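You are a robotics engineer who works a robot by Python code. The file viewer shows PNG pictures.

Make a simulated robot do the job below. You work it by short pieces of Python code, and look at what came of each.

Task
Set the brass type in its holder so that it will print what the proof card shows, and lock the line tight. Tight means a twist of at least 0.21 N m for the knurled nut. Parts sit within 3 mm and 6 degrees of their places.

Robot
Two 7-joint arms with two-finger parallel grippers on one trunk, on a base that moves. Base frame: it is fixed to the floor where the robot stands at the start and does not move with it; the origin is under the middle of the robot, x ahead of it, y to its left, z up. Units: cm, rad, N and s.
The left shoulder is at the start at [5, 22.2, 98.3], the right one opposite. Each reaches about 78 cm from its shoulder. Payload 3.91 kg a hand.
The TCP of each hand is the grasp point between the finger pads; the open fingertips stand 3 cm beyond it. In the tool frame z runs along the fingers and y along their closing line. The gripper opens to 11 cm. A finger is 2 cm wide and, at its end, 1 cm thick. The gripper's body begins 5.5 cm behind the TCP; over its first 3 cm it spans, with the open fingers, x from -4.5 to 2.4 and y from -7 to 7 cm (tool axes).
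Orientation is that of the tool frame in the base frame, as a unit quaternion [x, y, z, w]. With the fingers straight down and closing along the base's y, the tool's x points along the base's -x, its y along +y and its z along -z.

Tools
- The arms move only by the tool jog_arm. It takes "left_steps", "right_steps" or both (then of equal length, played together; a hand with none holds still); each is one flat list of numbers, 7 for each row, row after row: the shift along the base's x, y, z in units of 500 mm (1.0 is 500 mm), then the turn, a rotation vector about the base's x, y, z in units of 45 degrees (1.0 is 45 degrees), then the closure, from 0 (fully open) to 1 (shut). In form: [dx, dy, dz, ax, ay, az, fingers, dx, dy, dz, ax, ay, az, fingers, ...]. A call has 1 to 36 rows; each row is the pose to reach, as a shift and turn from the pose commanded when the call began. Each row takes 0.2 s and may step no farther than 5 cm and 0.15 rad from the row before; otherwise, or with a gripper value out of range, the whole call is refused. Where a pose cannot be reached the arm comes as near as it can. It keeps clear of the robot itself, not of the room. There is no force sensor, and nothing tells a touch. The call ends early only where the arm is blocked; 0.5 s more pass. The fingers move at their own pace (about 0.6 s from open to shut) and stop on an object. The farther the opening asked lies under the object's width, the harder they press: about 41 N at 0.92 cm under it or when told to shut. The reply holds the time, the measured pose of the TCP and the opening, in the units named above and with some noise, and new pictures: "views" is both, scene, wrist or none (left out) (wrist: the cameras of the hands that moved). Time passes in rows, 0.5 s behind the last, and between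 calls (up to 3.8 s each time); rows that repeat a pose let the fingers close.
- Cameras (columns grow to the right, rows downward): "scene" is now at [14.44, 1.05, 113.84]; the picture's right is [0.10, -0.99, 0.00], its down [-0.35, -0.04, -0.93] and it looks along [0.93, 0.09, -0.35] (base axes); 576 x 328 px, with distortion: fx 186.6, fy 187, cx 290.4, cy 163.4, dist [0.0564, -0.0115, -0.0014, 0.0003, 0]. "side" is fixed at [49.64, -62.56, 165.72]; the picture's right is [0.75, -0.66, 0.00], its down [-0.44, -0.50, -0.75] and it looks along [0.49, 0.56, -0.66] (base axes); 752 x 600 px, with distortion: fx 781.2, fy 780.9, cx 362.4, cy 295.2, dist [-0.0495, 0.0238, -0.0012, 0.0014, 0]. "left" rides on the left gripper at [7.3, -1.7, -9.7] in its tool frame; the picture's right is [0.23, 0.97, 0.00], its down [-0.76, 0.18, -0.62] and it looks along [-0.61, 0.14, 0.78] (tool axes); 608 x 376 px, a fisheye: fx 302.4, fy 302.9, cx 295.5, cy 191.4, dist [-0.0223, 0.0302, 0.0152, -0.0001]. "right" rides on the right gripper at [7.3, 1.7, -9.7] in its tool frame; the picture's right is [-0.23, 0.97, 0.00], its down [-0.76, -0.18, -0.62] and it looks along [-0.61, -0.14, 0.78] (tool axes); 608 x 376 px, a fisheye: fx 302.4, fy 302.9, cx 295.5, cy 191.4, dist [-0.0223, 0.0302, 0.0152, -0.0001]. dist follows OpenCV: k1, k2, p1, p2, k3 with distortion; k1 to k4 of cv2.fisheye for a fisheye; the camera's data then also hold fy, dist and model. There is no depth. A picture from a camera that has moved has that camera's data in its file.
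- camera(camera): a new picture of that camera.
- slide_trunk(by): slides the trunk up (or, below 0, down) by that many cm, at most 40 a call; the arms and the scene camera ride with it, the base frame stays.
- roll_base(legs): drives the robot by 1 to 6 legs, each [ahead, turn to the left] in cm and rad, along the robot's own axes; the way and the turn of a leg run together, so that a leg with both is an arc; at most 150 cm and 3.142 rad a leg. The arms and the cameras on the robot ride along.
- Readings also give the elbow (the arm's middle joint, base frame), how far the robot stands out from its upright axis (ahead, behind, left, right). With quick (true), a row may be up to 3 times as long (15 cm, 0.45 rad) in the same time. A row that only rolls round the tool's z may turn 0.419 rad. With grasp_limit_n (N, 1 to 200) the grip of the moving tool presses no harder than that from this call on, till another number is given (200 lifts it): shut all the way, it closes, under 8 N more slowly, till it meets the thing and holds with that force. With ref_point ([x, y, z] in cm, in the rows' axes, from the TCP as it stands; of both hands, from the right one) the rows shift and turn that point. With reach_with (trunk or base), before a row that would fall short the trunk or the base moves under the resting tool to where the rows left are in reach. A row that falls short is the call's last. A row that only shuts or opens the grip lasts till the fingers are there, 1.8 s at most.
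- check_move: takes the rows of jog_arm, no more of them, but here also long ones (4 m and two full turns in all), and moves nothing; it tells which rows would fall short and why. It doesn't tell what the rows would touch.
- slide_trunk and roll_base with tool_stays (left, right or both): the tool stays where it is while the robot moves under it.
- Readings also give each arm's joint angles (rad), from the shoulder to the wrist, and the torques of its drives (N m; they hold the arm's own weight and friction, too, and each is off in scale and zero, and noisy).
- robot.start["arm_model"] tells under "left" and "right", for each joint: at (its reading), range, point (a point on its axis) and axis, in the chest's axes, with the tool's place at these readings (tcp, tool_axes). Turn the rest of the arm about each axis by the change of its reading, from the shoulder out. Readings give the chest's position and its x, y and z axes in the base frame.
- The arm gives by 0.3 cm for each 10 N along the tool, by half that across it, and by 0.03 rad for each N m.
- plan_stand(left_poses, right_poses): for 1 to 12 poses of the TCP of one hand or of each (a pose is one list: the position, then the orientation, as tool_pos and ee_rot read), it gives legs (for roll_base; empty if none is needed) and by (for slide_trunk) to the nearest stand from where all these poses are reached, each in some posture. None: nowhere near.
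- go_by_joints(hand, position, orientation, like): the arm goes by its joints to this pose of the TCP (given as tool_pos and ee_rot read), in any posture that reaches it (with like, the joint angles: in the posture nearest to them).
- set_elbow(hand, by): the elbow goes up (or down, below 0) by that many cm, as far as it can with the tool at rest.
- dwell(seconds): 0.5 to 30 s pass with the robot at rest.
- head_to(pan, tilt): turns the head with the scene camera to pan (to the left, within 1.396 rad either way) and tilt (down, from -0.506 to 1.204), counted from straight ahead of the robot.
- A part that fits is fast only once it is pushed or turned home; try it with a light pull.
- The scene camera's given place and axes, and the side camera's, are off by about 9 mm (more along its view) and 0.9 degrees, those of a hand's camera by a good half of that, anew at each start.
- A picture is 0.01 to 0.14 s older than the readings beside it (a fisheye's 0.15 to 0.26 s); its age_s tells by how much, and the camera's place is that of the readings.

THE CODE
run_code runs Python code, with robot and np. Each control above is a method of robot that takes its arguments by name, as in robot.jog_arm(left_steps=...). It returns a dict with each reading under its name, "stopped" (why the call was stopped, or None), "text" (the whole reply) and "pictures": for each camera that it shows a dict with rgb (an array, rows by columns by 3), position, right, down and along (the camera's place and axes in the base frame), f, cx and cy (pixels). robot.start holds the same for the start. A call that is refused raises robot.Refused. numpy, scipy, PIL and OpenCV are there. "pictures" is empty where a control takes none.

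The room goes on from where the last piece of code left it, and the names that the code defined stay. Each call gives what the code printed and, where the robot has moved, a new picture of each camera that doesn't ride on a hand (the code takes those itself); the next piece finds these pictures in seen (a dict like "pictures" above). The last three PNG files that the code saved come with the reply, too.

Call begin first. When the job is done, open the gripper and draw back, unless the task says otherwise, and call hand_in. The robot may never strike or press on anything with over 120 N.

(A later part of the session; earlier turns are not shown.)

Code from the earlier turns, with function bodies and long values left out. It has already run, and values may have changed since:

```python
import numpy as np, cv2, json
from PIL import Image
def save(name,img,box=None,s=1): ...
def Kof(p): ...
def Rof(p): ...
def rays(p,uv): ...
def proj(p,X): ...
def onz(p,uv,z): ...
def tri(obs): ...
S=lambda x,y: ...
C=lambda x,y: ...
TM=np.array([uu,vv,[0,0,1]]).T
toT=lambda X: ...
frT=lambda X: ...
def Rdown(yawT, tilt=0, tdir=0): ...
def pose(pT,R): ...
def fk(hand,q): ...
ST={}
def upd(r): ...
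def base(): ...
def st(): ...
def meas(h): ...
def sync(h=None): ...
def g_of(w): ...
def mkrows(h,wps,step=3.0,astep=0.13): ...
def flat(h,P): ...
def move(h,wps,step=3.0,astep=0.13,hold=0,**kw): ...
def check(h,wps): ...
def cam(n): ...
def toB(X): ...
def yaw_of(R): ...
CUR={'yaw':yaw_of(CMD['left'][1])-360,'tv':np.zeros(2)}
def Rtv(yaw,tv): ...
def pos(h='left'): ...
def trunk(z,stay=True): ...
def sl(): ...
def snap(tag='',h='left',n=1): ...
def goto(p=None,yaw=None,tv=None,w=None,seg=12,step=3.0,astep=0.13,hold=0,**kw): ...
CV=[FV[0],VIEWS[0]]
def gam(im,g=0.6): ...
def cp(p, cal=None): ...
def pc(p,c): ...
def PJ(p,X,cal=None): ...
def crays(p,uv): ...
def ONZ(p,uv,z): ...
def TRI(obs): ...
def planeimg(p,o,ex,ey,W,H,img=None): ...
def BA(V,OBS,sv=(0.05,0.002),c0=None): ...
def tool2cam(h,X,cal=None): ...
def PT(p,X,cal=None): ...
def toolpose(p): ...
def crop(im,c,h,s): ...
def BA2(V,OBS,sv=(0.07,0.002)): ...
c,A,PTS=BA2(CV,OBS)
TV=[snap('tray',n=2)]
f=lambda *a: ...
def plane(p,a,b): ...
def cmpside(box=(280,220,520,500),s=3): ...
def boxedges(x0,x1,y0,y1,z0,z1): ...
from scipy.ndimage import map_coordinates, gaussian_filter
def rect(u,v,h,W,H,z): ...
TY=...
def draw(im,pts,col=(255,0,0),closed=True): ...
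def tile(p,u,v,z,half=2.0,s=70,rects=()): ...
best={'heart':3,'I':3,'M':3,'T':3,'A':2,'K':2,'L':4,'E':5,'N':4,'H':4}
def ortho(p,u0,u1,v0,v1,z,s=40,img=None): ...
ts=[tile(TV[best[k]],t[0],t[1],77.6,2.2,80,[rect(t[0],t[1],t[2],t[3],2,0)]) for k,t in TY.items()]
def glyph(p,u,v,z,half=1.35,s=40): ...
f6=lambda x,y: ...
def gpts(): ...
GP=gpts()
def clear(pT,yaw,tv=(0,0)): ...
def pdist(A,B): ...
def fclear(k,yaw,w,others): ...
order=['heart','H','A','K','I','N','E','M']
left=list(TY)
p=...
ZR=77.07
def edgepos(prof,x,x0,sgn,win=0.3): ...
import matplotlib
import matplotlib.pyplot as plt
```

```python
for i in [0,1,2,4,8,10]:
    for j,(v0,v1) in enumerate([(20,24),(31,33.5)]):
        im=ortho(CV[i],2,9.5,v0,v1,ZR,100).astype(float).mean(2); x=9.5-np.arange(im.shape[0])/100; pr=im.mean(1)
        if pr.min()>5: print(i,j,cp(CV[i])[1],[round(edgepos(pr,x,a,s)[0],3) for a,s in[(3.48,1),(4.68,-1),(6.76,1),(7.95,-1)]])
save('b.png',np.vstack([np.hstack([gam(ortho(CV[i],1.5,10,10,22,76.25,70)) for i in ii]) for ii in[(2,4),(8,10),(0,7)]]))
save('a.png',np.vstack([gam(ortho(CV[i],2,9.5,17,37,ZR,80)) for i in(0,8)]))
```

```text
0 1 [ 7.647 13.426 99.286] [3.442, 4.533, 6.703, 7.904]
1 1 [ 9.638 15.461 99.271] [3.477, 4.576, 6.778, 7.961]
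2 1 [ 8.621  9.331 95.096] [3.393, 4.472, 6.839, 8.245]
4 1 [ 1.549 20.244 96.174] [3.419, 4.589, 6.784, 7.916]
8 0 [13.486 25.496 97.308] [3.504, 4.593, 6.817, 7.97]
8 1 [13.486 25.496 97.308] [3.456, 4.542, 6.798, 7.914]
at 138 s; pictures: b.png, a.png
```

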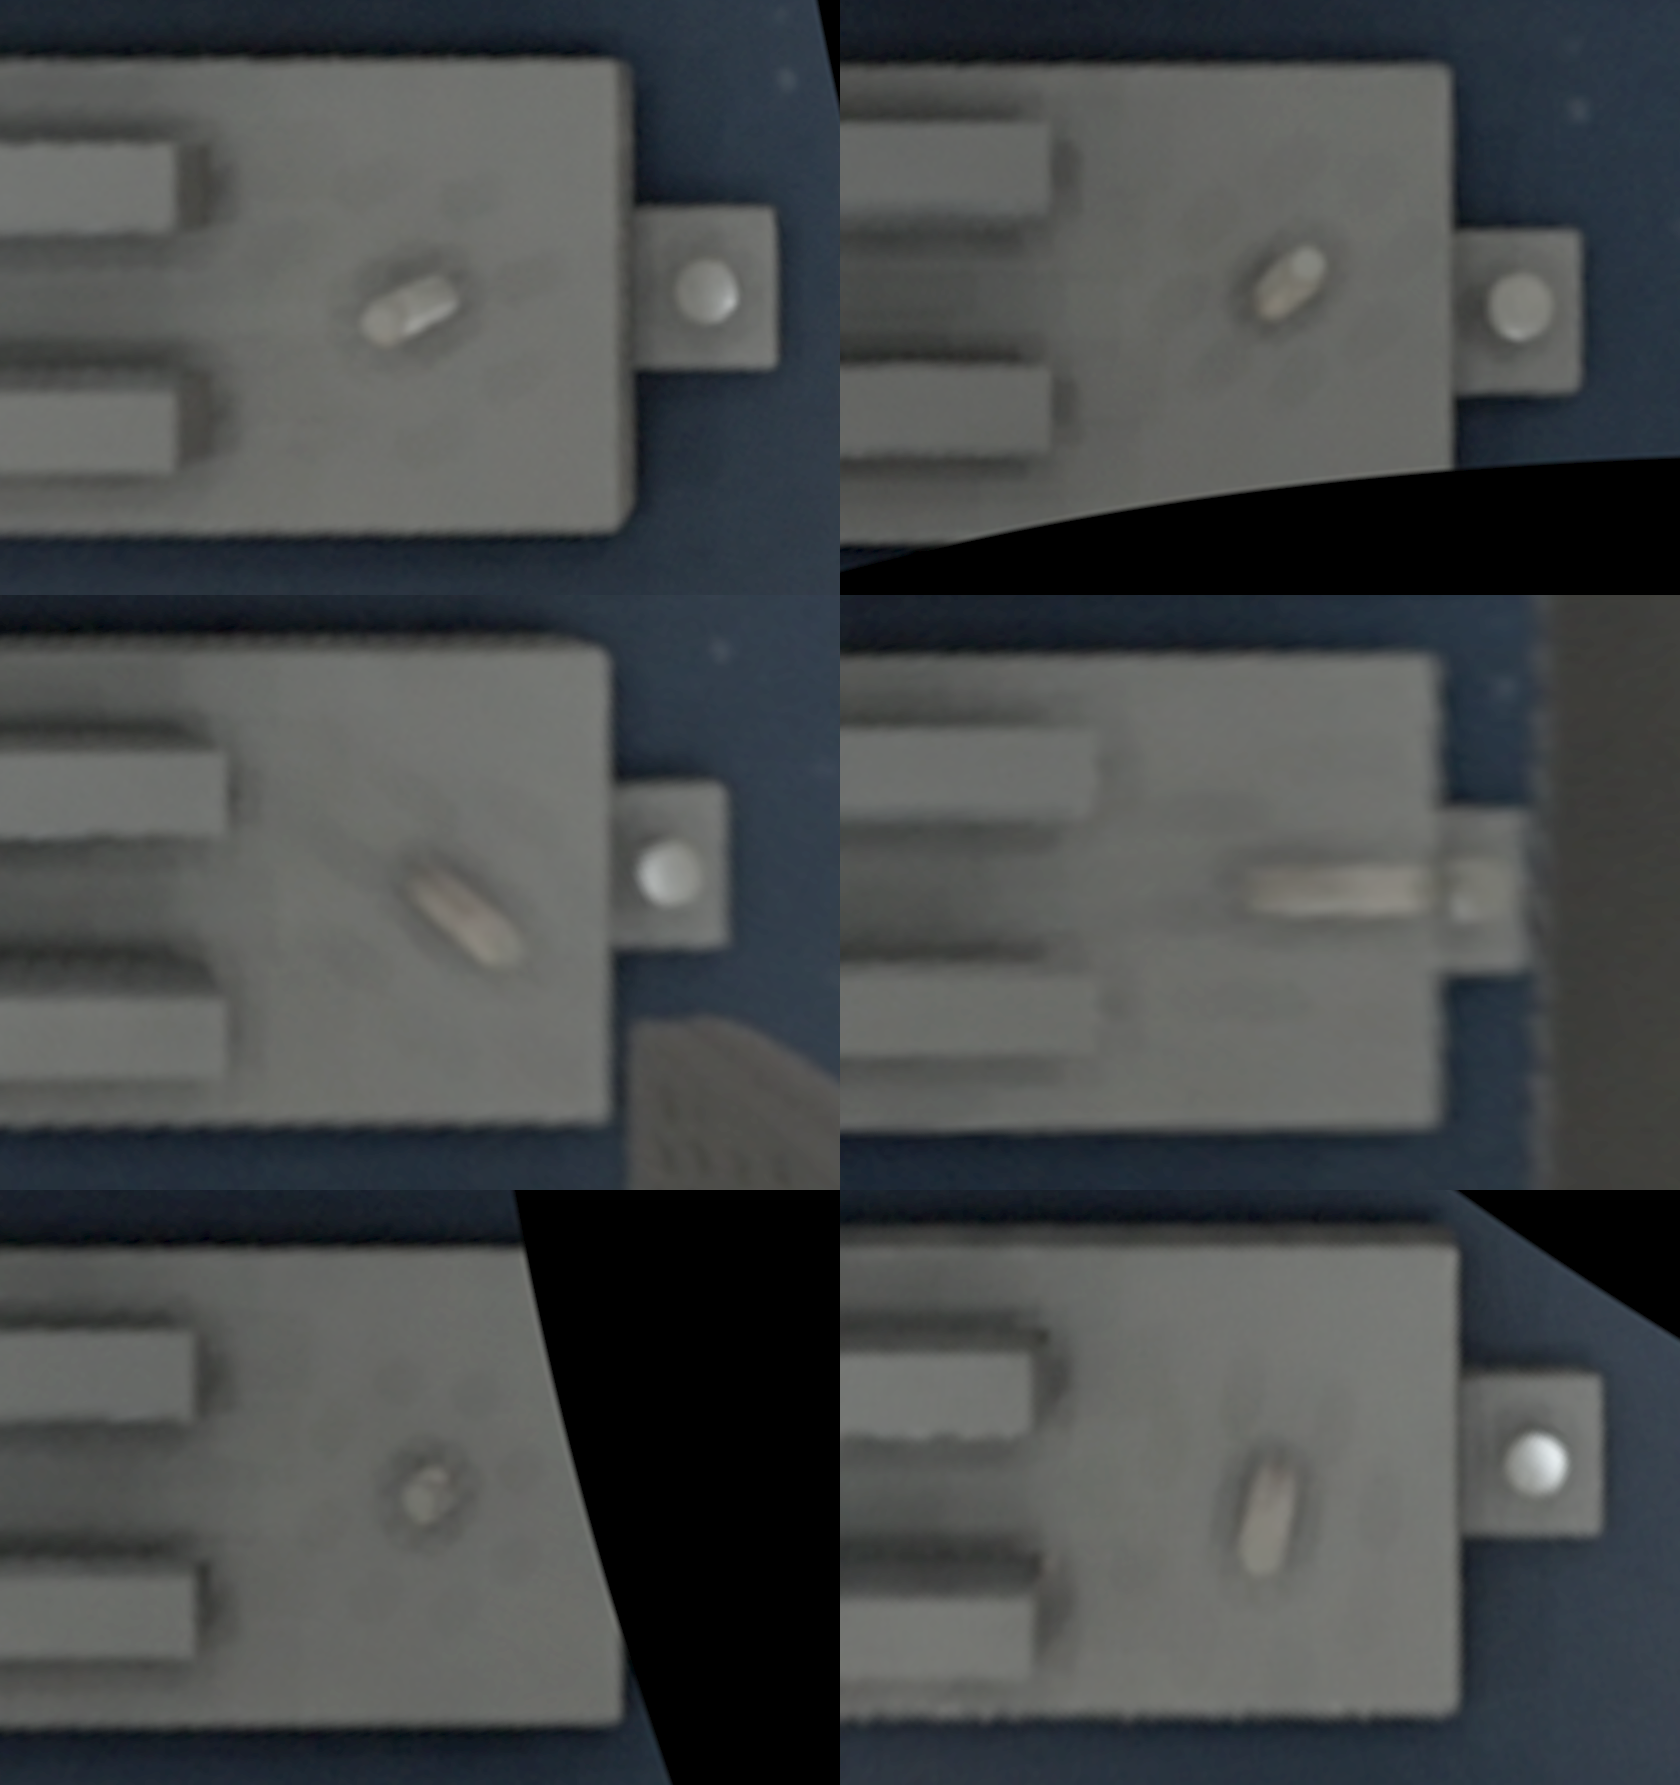

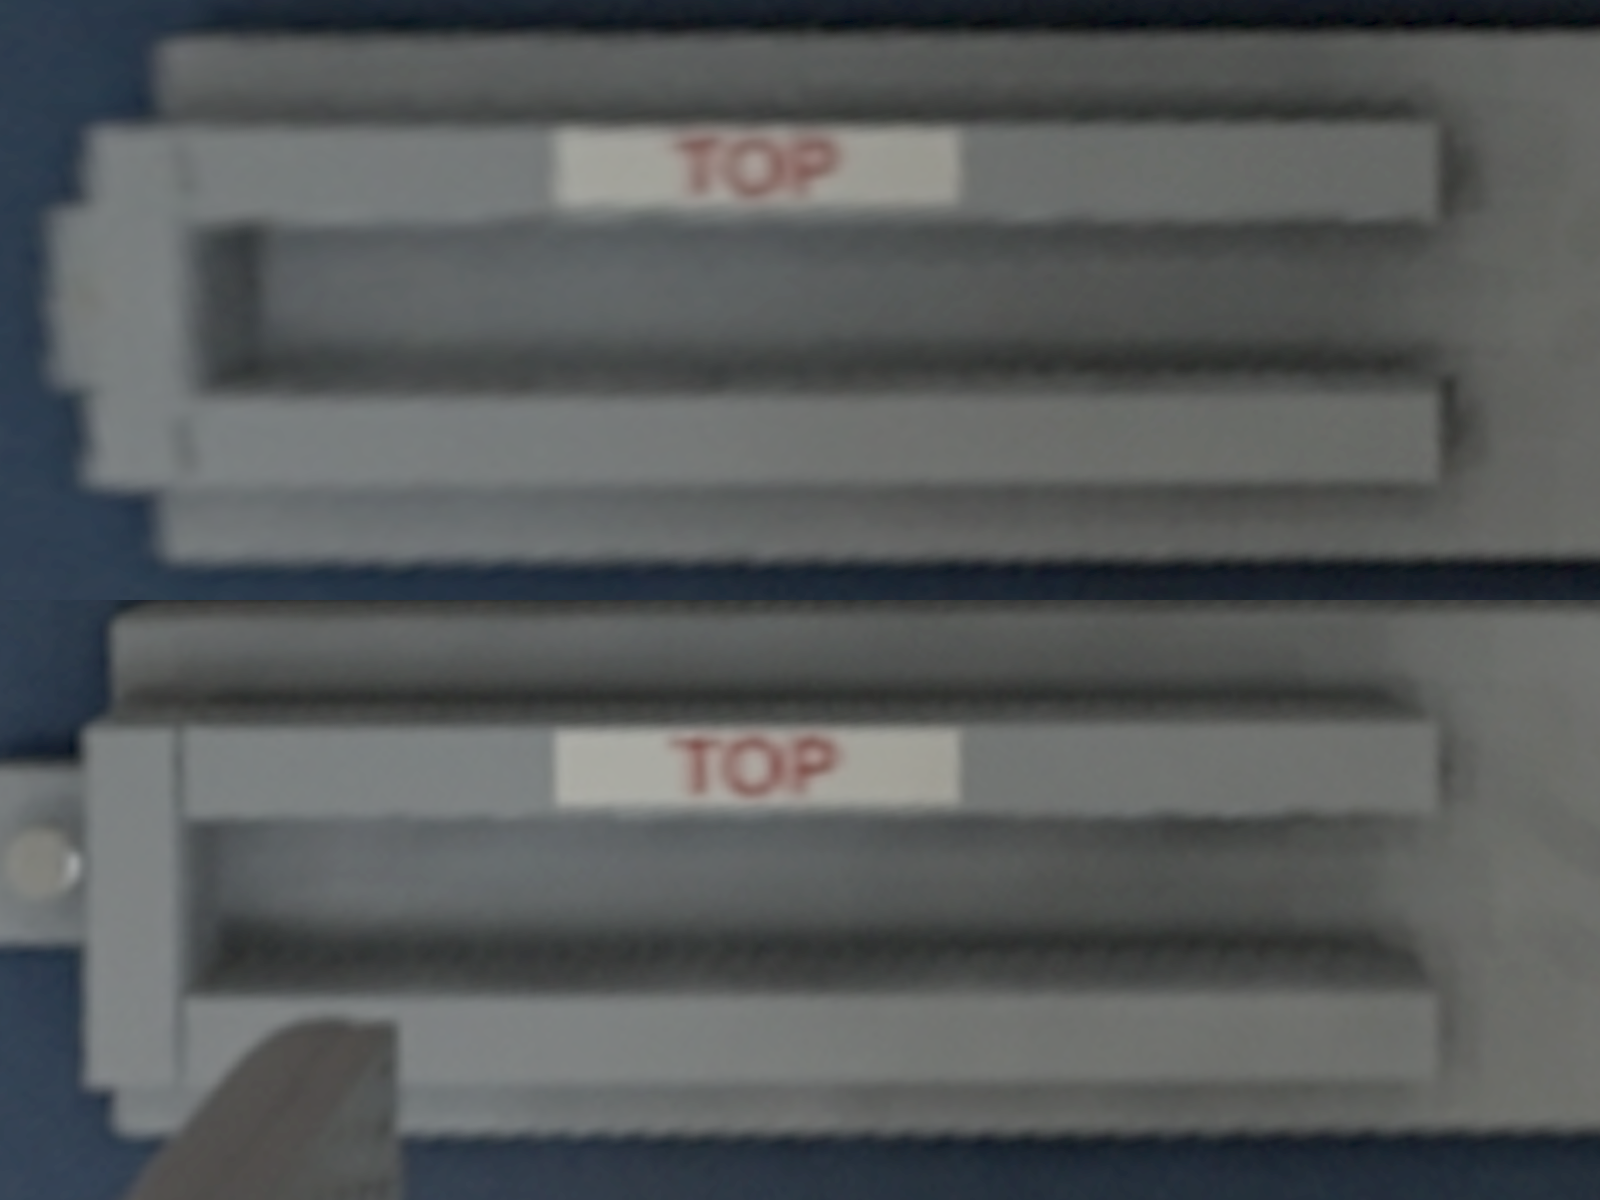

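```python
TY['I'][:3]=[28.97,47.63,79]; TY['T'][0]=29.92; TY['H'][:2]=[30.55,29.15]; TY['E'][3]=1.8
def faceimg(p,u,v,h,z,hw,hh,s=40):
    a=np.radians(h); d=np.array([np.cos(a),np.sin(a),0]); l=np.array([-d[1],d[0],0])
    return planeimg(p,np.array([u,v,z])+d*hh+l*hw,-l/s,-d/s,int(round(2*hw*s))+1,int(round(2*hh*s))+1)
TPL={k:faceimg(TV[best[k]],*t[:3],77.6,t[3]/2-0.1,0.9)[...,2].astype(np.float32) for k,t in TY.items()}
def findtype(p,k,u,v,h,z,rng=0.6,dh=8):
    W=TY[k][3]; bestr=None; sc_=[]
    hs=np.arange(h-dh,h+dh+.1,1.0)
    for hh in hs:
        im=faceimg(p,u,v,hh,z,W/2-0.1+rng,0.9+rng)[...,2].astype(np.float32)
        m=cv2.matchTemplate(im,TPL[k],cv2.TM_CCOEFF_NORMED); i,j=np.unravel_index(m.argmax(),m.shape)
        def sub(a): return 0.5*(a[0]-a[2])/(a[0]-2*a[1]+a[2]) if len(a)==3 else 0
        ii=i+sub(m[max(i-1,0):i+2,j]); jj=j+sub(m[i,max(j-1,0):j+2])
        a=np.radians(hh); d=np.array([np.cos(a),np.sin(a)]); l=np.array([-d[1],d[0]])
        X=np.array([u,v])-d*(ii/40-rng)-l*(jj/40-rng); sc_.append((m.max(),*X))
    sc_=np.array(sc_); i=sc_[:,0].argmax(); lo,hi=max(i-3,0),min(i+4,len(hs)); c=np.polyfit(hs[lo:hi],sc_[lo:hi,0],2)
    hb=-c[1]/2/c[0] if c[0]<0 else hs[i]
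    return sc_[i,1],sc_[i,2],float(hb),sc_[i,0]
ZT=77.75
def tvof(yaw,tl): return tl*np.array([np.cos(np.radians(yaw)),np.sin(np.radians(yaw))])
def tcp_for(G,yaw,tl,off): return np.array(G,float)-TM.T@Rtv(yaw,tvof(yaw,tl))@np.array(off,float)
def view(p,rects=(),name='a.png',box=(150,20,450,260),s=5,boxes=()):
    im=gam(cv2.resize(p['rgb'][box[1]:box[3],box[0]:box[2]],None,fx=s,fy=s,interpolation=cv2.INTER_CUBIC)).copy()
    for r in rects:
        r=np.array(r); pts=np.concatenate([np.linspace(a,b,8) for a,b in zip(r,np.roll(r,-1,0))]); draw(im,(PJ(p,pts)-box[:2]+.5)*s-.5)
    if name: Image.fromarray(im).save(name)
    return im
goto(yaw=0,w=2.8); goto([14,20,101]); goto([28,33,101]); goto(yaw=132,tv=tvof(132,7)); sl()
G=[32.55,47.85,ZT-0.5]; T=tcp_for(G,132,7,[0,0,2.45]); print(T,clear(T,132,tvof(132,7)))
goto([32,46,101]); goto([32,46,88],step=2); goto(T+[0,0,2.5],step=1); sl()
p=snap('hover',n=2); res=findtype(p,'heart',*TY['heart'][:3],ZT); print(res, toolpose(p)[1])
view(p,[rect(*res[:3],2,2,ZT)])
```

```text
tcp [ 28.106  32.951 101.27 ] yaw 132.0 z [-0.077  0.092 -0.993] w 2.82 elb [  3.   42.3 123.3] q [0.941, 1.625, -1.054, 1.559, -1.583, 1.569, 2.775] chest 122.47
[32.75  47.628 79.682] {'back': np.float64(1.5), 'left': np.float64(1.5), 'card': np.float64(8.1)}
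pose err [-0.056 -0.288  0.798]
t: 155.5
left_tool_pos: [129.17, 3.84, 82.98]
left_ee_rot: [0.738, 0.673, 0.044, -0.039]
left_gripper_width: 2.82
left_joint angles: [0.852, 1.021, -1.136, 0.119, -1.529, 1.229, 1.857]
left_joint torques: [6.54, 8.56, 1.59, -0.73, -0.18, -0.02, 0.0]
left_elbow: [102.82, 8.47, 112.02]
left hand out of reach, approached as far as the arm can: row 7 (row 7: the arm is stretched; short by 0.7 cm and 0.0 rad)
right_tool_pos: [53.51, -30.34, 124.9]
right_ee_rot: [0.625, 0.781, 0.0, 0.0]
right_gripper_width: 11.0
right_joint angles: [1.885, 0.405, -1.307, 1.398, -1.33, 1.993, -2.058]
right_joint torques: [13.26, 0.97, 5.21, -1.28, 0.02, 0.04, -0.01]
right_elbow: [28.84, -21.13, 131.87]
left joints allow a turn about the tool's z of: [4.887, -1.047]
trunk travel left (down, up): [-46.7, 1.6]
robot x, y, heading: [53.16, 16.32, -1.348]
stands out: [50.1, 29.3, 77.1, 39.1]
chest position: [53.28, 16.34, 122.52]
chest axes: [[0.2188, -0.9758, 0.0001], [0.9758, 0.2188, -0.0001], [0.0001, 0.0002, 1.0]]
head pan, tilt: [0.852, 0.75]
Traceback (most recent call last):
  File "code32", line 31, in <module>
    goto([32,46,101]); goto([32,46,88],step=2); goto(T+[0,0,2.5],step=1); sl()
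                                                ~~~~^^^^^^^^^^^^^^^^^^^^
  File "code16", line 11, in goto
    print(r['text']); sync('left'); CUR['yaw']+= (yaw_of(CMD['left'][1])-y+180)%360-180; raise RuntimeError('reach')
                                                                                         ^^^^^^^^^^^^^^^^^^^^^^^^^^^
RuntimeError: reach
at 156 s; pictures: scene, side
```

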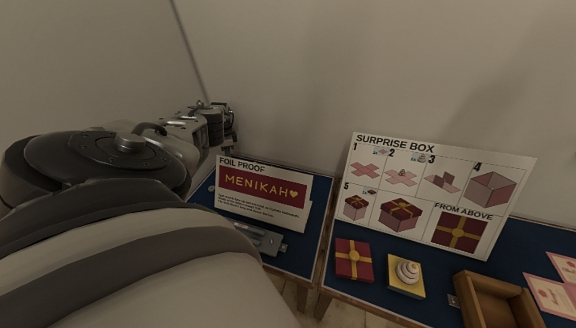

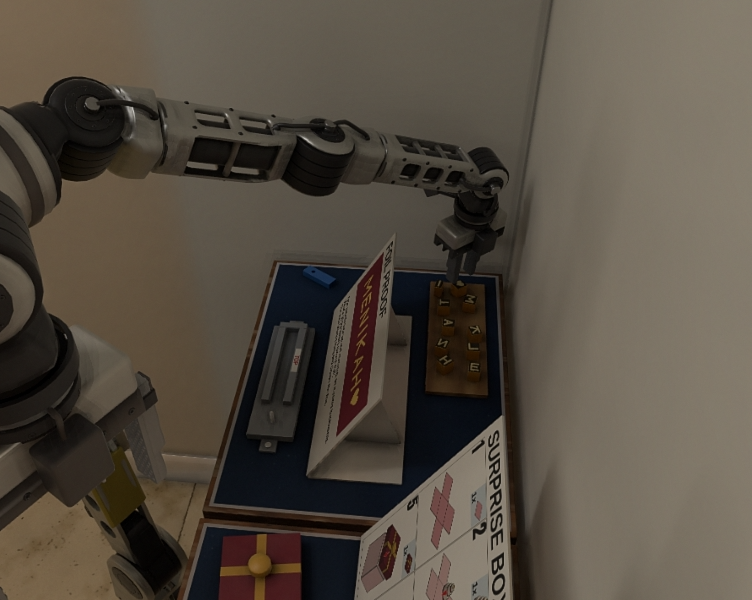

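```python
goto([32,46,87],yaw=132,tv=tvof(132,7),step=1.5)
trunk(108); sl()
goto(T+[0,0,2.5],step=1); sl()
p=snap('hover',n=2); res=findtype(p,'heart',*TY['heart'][:3],ZT); print(res, toolpose(p)[1])
view(p,[rect(*res[:3],2,2,ZT)])
```

```text
tcp [32.09 46.03 87.07] yaw 132.2 z [-0.085  0.088 -0.992] w 2.82 elb [  5.2  41.  107.3] q [1.005, 1.531, -1.051, 0.965, -1.655, 1.604, 2.267] chest 108.16
tcp [32.709 47.489 82.1  ] yaw 132.5 z [-0.079  0.09  -0.993] w 2.82 elb [  6.5  39.8 105.6] q [0.923, 1.452, -1.093, 0.806, -1.609, 1.47, 2.183] chest 108.16
(np.float64(32.735823521388795), np.float64(47.50950123482756), 40.977368350437146, np.float64(0.9097462892532349)) [32.8   47.571 82.02 ]
at 162 s; pictures: scene, side, a.png
```

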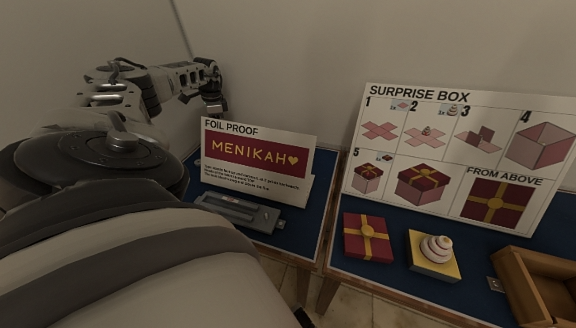

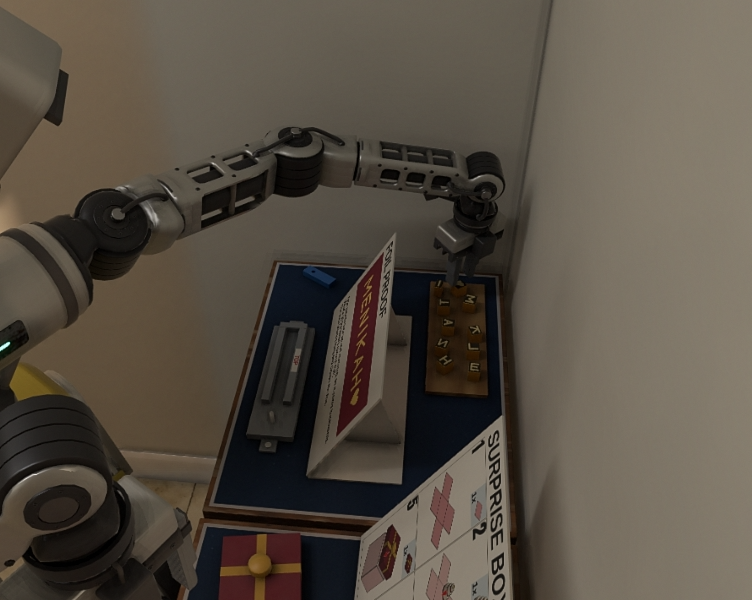

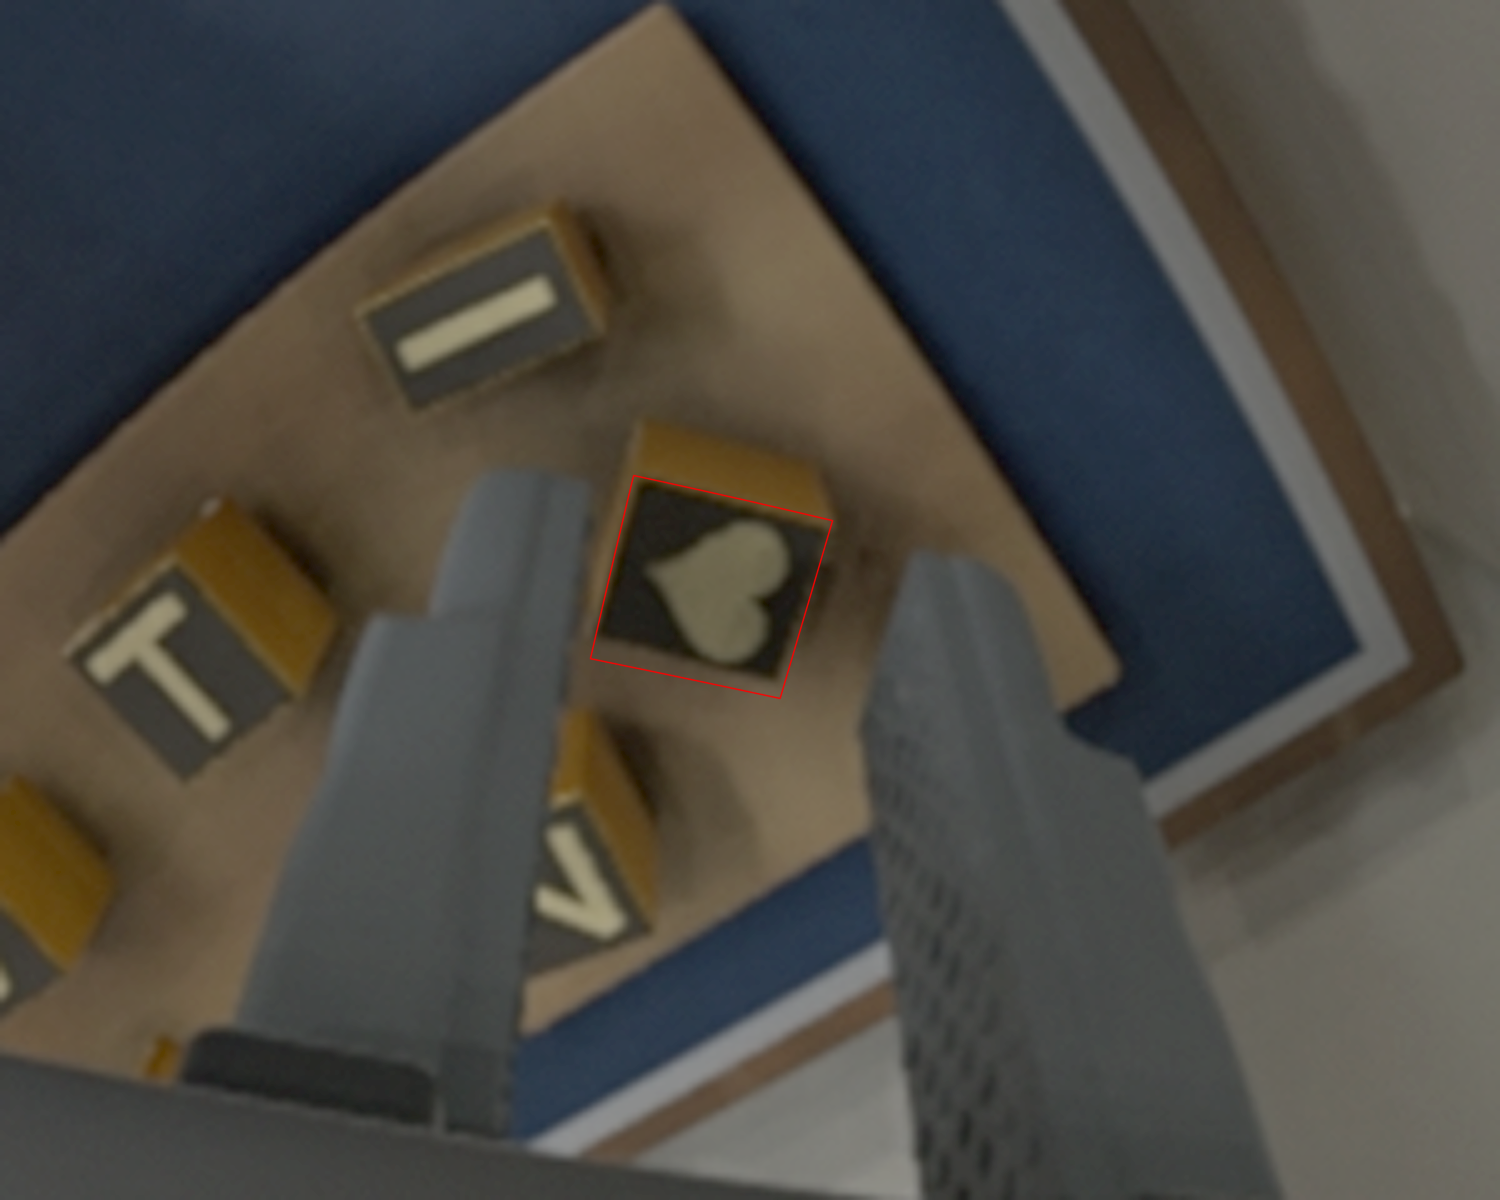

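```python
f5=lambda x,y,box=(150,20),s=5:(box[0]+(x+.5)/s-.5,box[1]+(y+.5)/s-.5)
print(TRI([(TV[0],f(543,535)),(TV[1],f(552,430)),(p,f5(1124,674))]),TRI([(TV[0],f(693,559)),(TV[1],f(721,458)),(p,f5(664,0))]))
for k in['heart','I','T']:
    o=[]
    for q in [TV[1],TV[2],TV[3],p]:
        r_=findtype(q,k,*TY[k][:3],77.85); o.append((q,PJ(q,[r_[0],r_[1],77.85])[0])); print(k,np.round(r_,2))
    print(TRI(o))
print(TRI([(TV[0],f(497,560)),(TV[1],f(498,465)),(p,f5(1465,668))]))
```

```text
(array([37.183, 50.553, 75.53 ]), [0.05, 0.066, 0.103]) (array([27.638, 50.505, 75.398]), [0.021, 0.091, 0.108])
heart [32.62 47.48 42.02  0.97]
heart [32.6  47.54 41.92  0.99]
heart [32.56 47.69 41.92  1.  ]
heart [32.71 47.52 41.62  0.9 ]
(array([32.616, 47.527, 77.924]), [0.08, 0.041, 0.107, 0.065])
I [29.14 47.26 79.12  0.93]
I [29.1  47.33 79.82  0.98]
I [29.03 47.47 78.9   1.  ]
I [29.24 47.3  79.07  0.95]
(array([29.141, 47.297, 77.945]), [0.085, 0.038, 0.12, 0.089])
T [ 30.09  42.46 179.75   0.91]
T [ 30.05  42.53 179.79   0.98]
T [ 29.98  42.61 180.08   0.99]
T [ 30.18  42.42 179.68   0.97]
(array([30.084, 42.481, 77.974]), [0.077, 0.024, 0.113, 0.079])
(array([40.465, 54.772, 74.418]), [0.116, 0.131, 0.241])
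at 162 s; pictures: none, as the robot has not moved
```

```python
ZT=77.93
for k,t in TY.items():
    r_=findtype(TV[best[k]],k,*t[:3],ZT); t[0],t[1]=float(r_[0]),float(r_[1])
print(TY)
def aim(p,k,d,tl,ox=0,depth=1.05,oy=0,z=None):
    z=ZT if z is None else z
    u,v,h,sc_=findtype(p,k,*TY[k][:3],z); TY[k][:3]=[float(u),float(v),float(h)]
    yaw=CUR['yaw']+((h+d-CUR['yaw']+180)%360-180)
    T=tcp_for([u,v,z-depth+0.55+abs(np.sin(np.radians(tl)))],yaw,tl,[ox,oy,2.45])
    Rt,t=toolpose(p); err=t-toT(p['cmd'][0])
    print(k,'at',np.round([u,v,h,sc_],2),'target',T,'yaw',round(yaw,1),'tool-cmd',err,{a:float(b) for a,b in clear(T,yaw,tvof(yaw,tl)).items()})
    return T,yaw,err
T,yaw,err=aim(p,'heart',90,7)
goto(T+[0,0,1.8],yaw=yaw,tv=tvof(yaw,7),step=0.7)
p=snap('hover',n=2); T,yaw,err=aim(p,'heart',90,7)
goto(T,yaw=yaw,tv=tvof(yaw,7),step=0.5); p=snap('pre',n=2); sl(); aim(p,'heart',90,7)
view(p,[rect(*TY['heart'][:4],2,ZT)])
```

```text
{'heart': [32.56299107783049, 47.634499739224815, 42, 2.0], 'I': [29.052984377927892, 47.42238254337722, 79, 1.0], 'M': [34.38279249340065, 43.85835805302235, -10, 2.2], 'T': [29.99413819106296, 42.58348238393665, 180, 1.7], 'A': [30.84132951984369, 37.69334839348641, -1, 1.8], 'K': [35.161703326155774, 36.41307075592091, 108, 1.8], 'L': [34.88080468255962, 32.4923291679699, 2, 1.7], 'E': [35.07061625607546, 28.05039315673767, -91, 1.8], 'N': [30.064112217601764, 32.778791627757094, 72, 1.8], 'H': [30.60477706786652, 29.099567538686784, 42, 1.8]}
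heart at [32.68 47.54 41.23  0.9 ] target [32.876 47.316 79.984] yaw 131.2 tool-cmd [ 0.05  -0.057 -0.162] {'back': 1.4, 'left': 1.8, 'card': 8.2}
heart at [32.64 47.5  40.49  0.89] target [32.833 47.277 79.984] yaw 130.5 tool-cmd [-0.032 -0.088 -0.134] {'back': 1.4, 'left': 1.7, 'card': 8.1}
tcp [32.874 47.24  79.81 ] yaw 130.8 z [-0.076  0.095 -0.993] w 2.82 elb [  6.7  39.4 105. ] q [0.88, 1.424, -1.107, 0.785, -1.585, 1.412, 2.161] chest 108.16
heart at [32.62 47.39 41.69  0.9 ] target [32.818 47.163 79.984] yaw 131.7 tool-cmd [-0.038 -0.132 -0.105] {'back': 1.4, 'left': 2.0, 'card': 8.2}
at 166 s; pictures: scene, side, a.png
```

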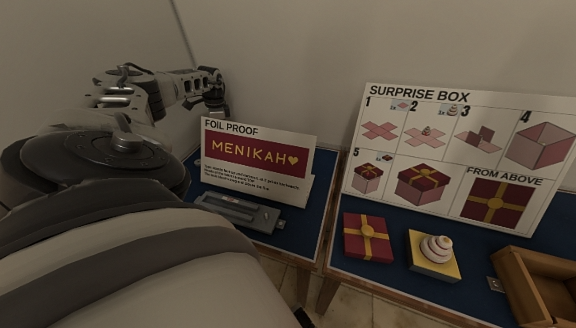

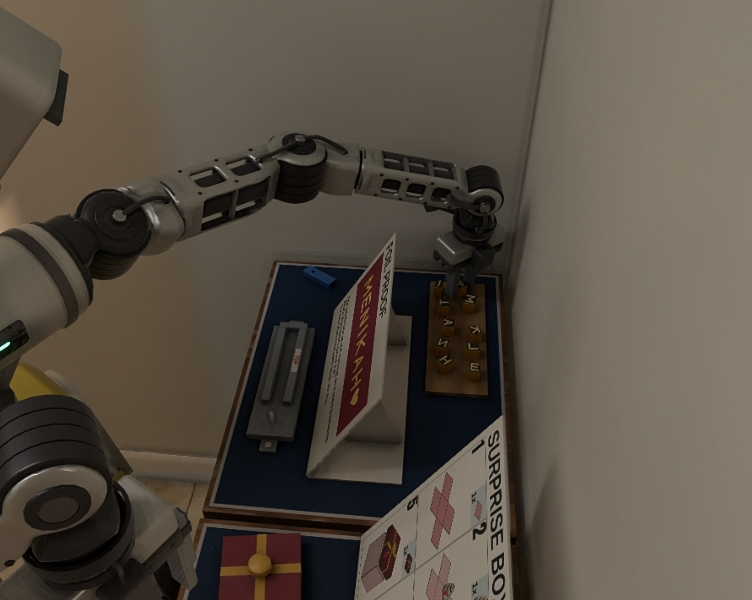

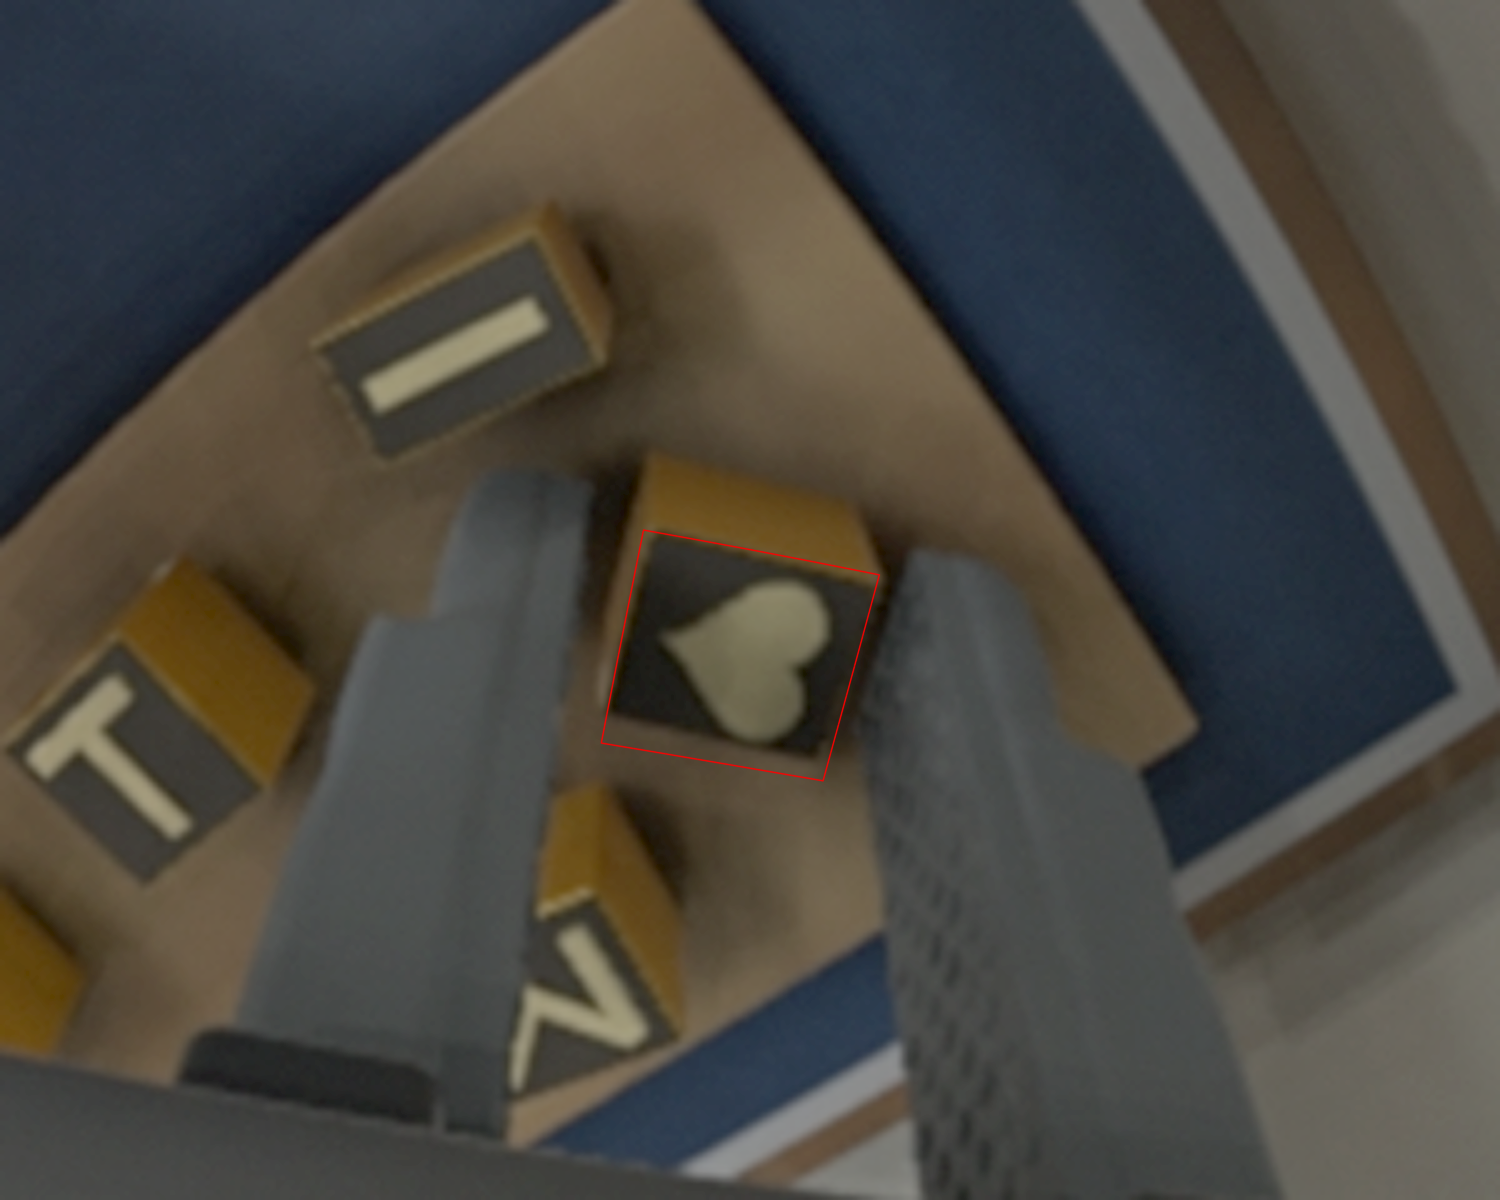

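```python
TY['heart'][3]=1.8
def grip(F=15):
    r=goto(w=0,grasp_limit_n=F); upd(robot.dwell(seconds=0.6)); print('width',ST['left_gripper_width'])
grip(15); p0=snap('gripped',n=2)
goto(pos()+[0,0,3],step=1); p=snap('lifted',n=2); sl()
a=view(p0,name=None,box=(220,70,380,220),s=5); b=view(p,name=None,box=(220,70,380,220),s=5); Image.fromarray(np.hstack([a,b])).save('a.png')
```

```text
width 1.94
tcp [32.724 47.27  82.82 ] yaw 130.5 z [-0.078  0.094 -0.993] w 1.94 elb [  6.1  39.9 106. ] q [0.929, 1.466, -1.077, 0.84, -1.621, 1.485, 2.171] chest 108.16
at 171 s; pictures: scene, side, a.png
```

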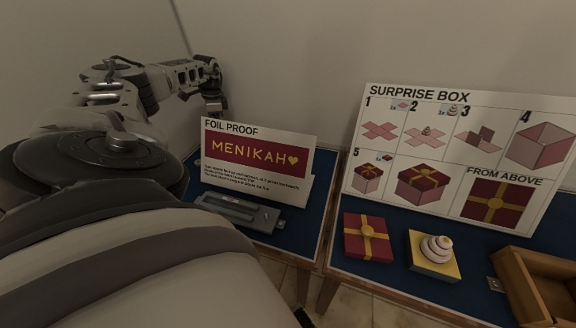

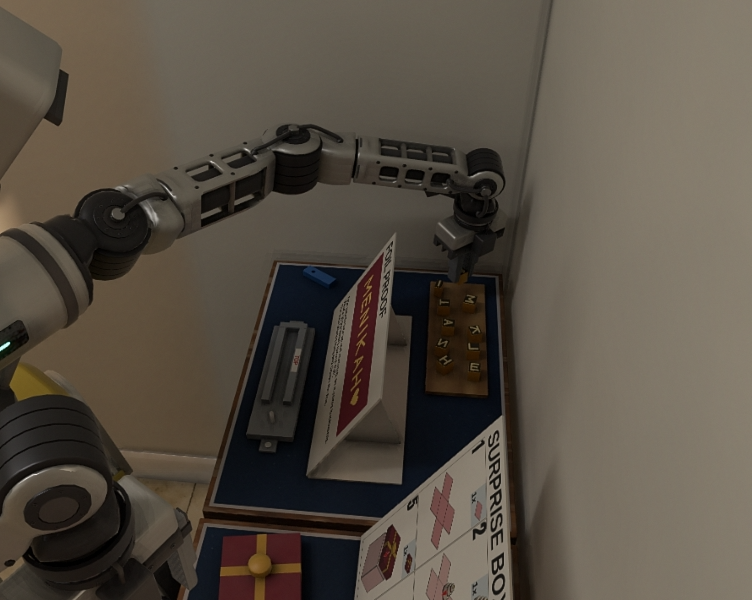

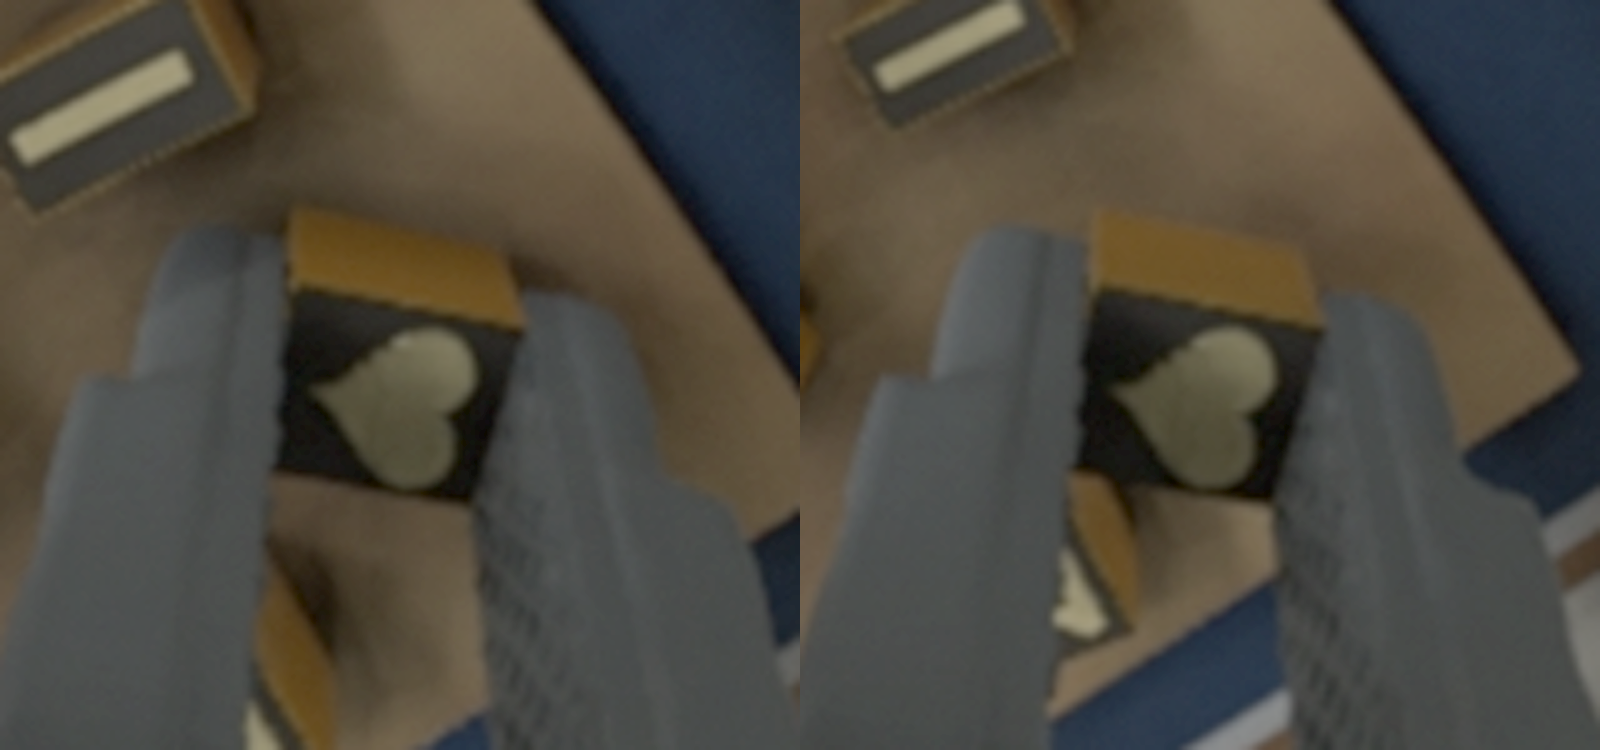

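```python
HOLD={}
def inhand(p0,k,z=None):
    z=ZT if z is None else z
    u,v,h,s_=findtype(p0,k,*TY[k][:3],z); Rt,t=toolpose(p0)
    a=np.radians(h); Rk=np.array([[np.cos(a),-np.sin(a),0],[np.sin(a),np.cos(a),0],[0,0,1]])
    HOLD.update(k=k,top=Rt.T@(np.array([u,v,z])-t),bot=Rt.T@(np.array([u,v,z-2.4])-t),R=Rt.T@Rk,pic=p0)
    print('in hand top',HOLD['top'],'bot',HOLD['bot'],'head axis',HOLD['R'][:,0],'score',round(s_,2))
inhand(p0,'heart')
goto([32,46,86],step=1.5)
trunk(122,stay=False); sl()
goto([31,42,101.5]); goto([28,34,101.5],yaw=90,tv=tvof(90,7)); goto([14,30,101.5]); sl()
goto([7,29,91],step=2); goto([5.7,29,83],step=1.5); sl()
p=snap('h',n=2); view(p,box=(130,0,470,270),s=4.5)
```

```text
in hand top [0.21  0.037 1.984] bot [-0.086  0.031  4.365] head axis [0.057 0.998 0.01 ] score 0.81
tcp [31.798 45.892 99.47 ] yaw 130.5 z [-0.078  0.094 -0.993] w 1.94 elb [  5.   41.3 121. ] q [0.927, 1.541, -1.031, 0.984, -1.623, 1.548, 2.25] chest 121.81
tcp [ 14.039  30.043 101.79 ] yaw 90.3 z [ 0.006  0.124 -0.992] w 1.94 elb [ -6.9  45.3 129.8] q [0.929, 2.059, -1.201, 2.26, -1.574, 1.311, 2.368] chest 122.05
tcp [ 5.826 29.023 83.35 ] yaw 90.1 z [ 0.003  0.123 -0.992] w 1.94 elb [  0.1  43.9 125. ] q [0.712, 1.761, -1.765, 2.253, -2.325, 0.836, 2.939] chest 122.05
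at 183 s; pictures: scene, side, a.png
```

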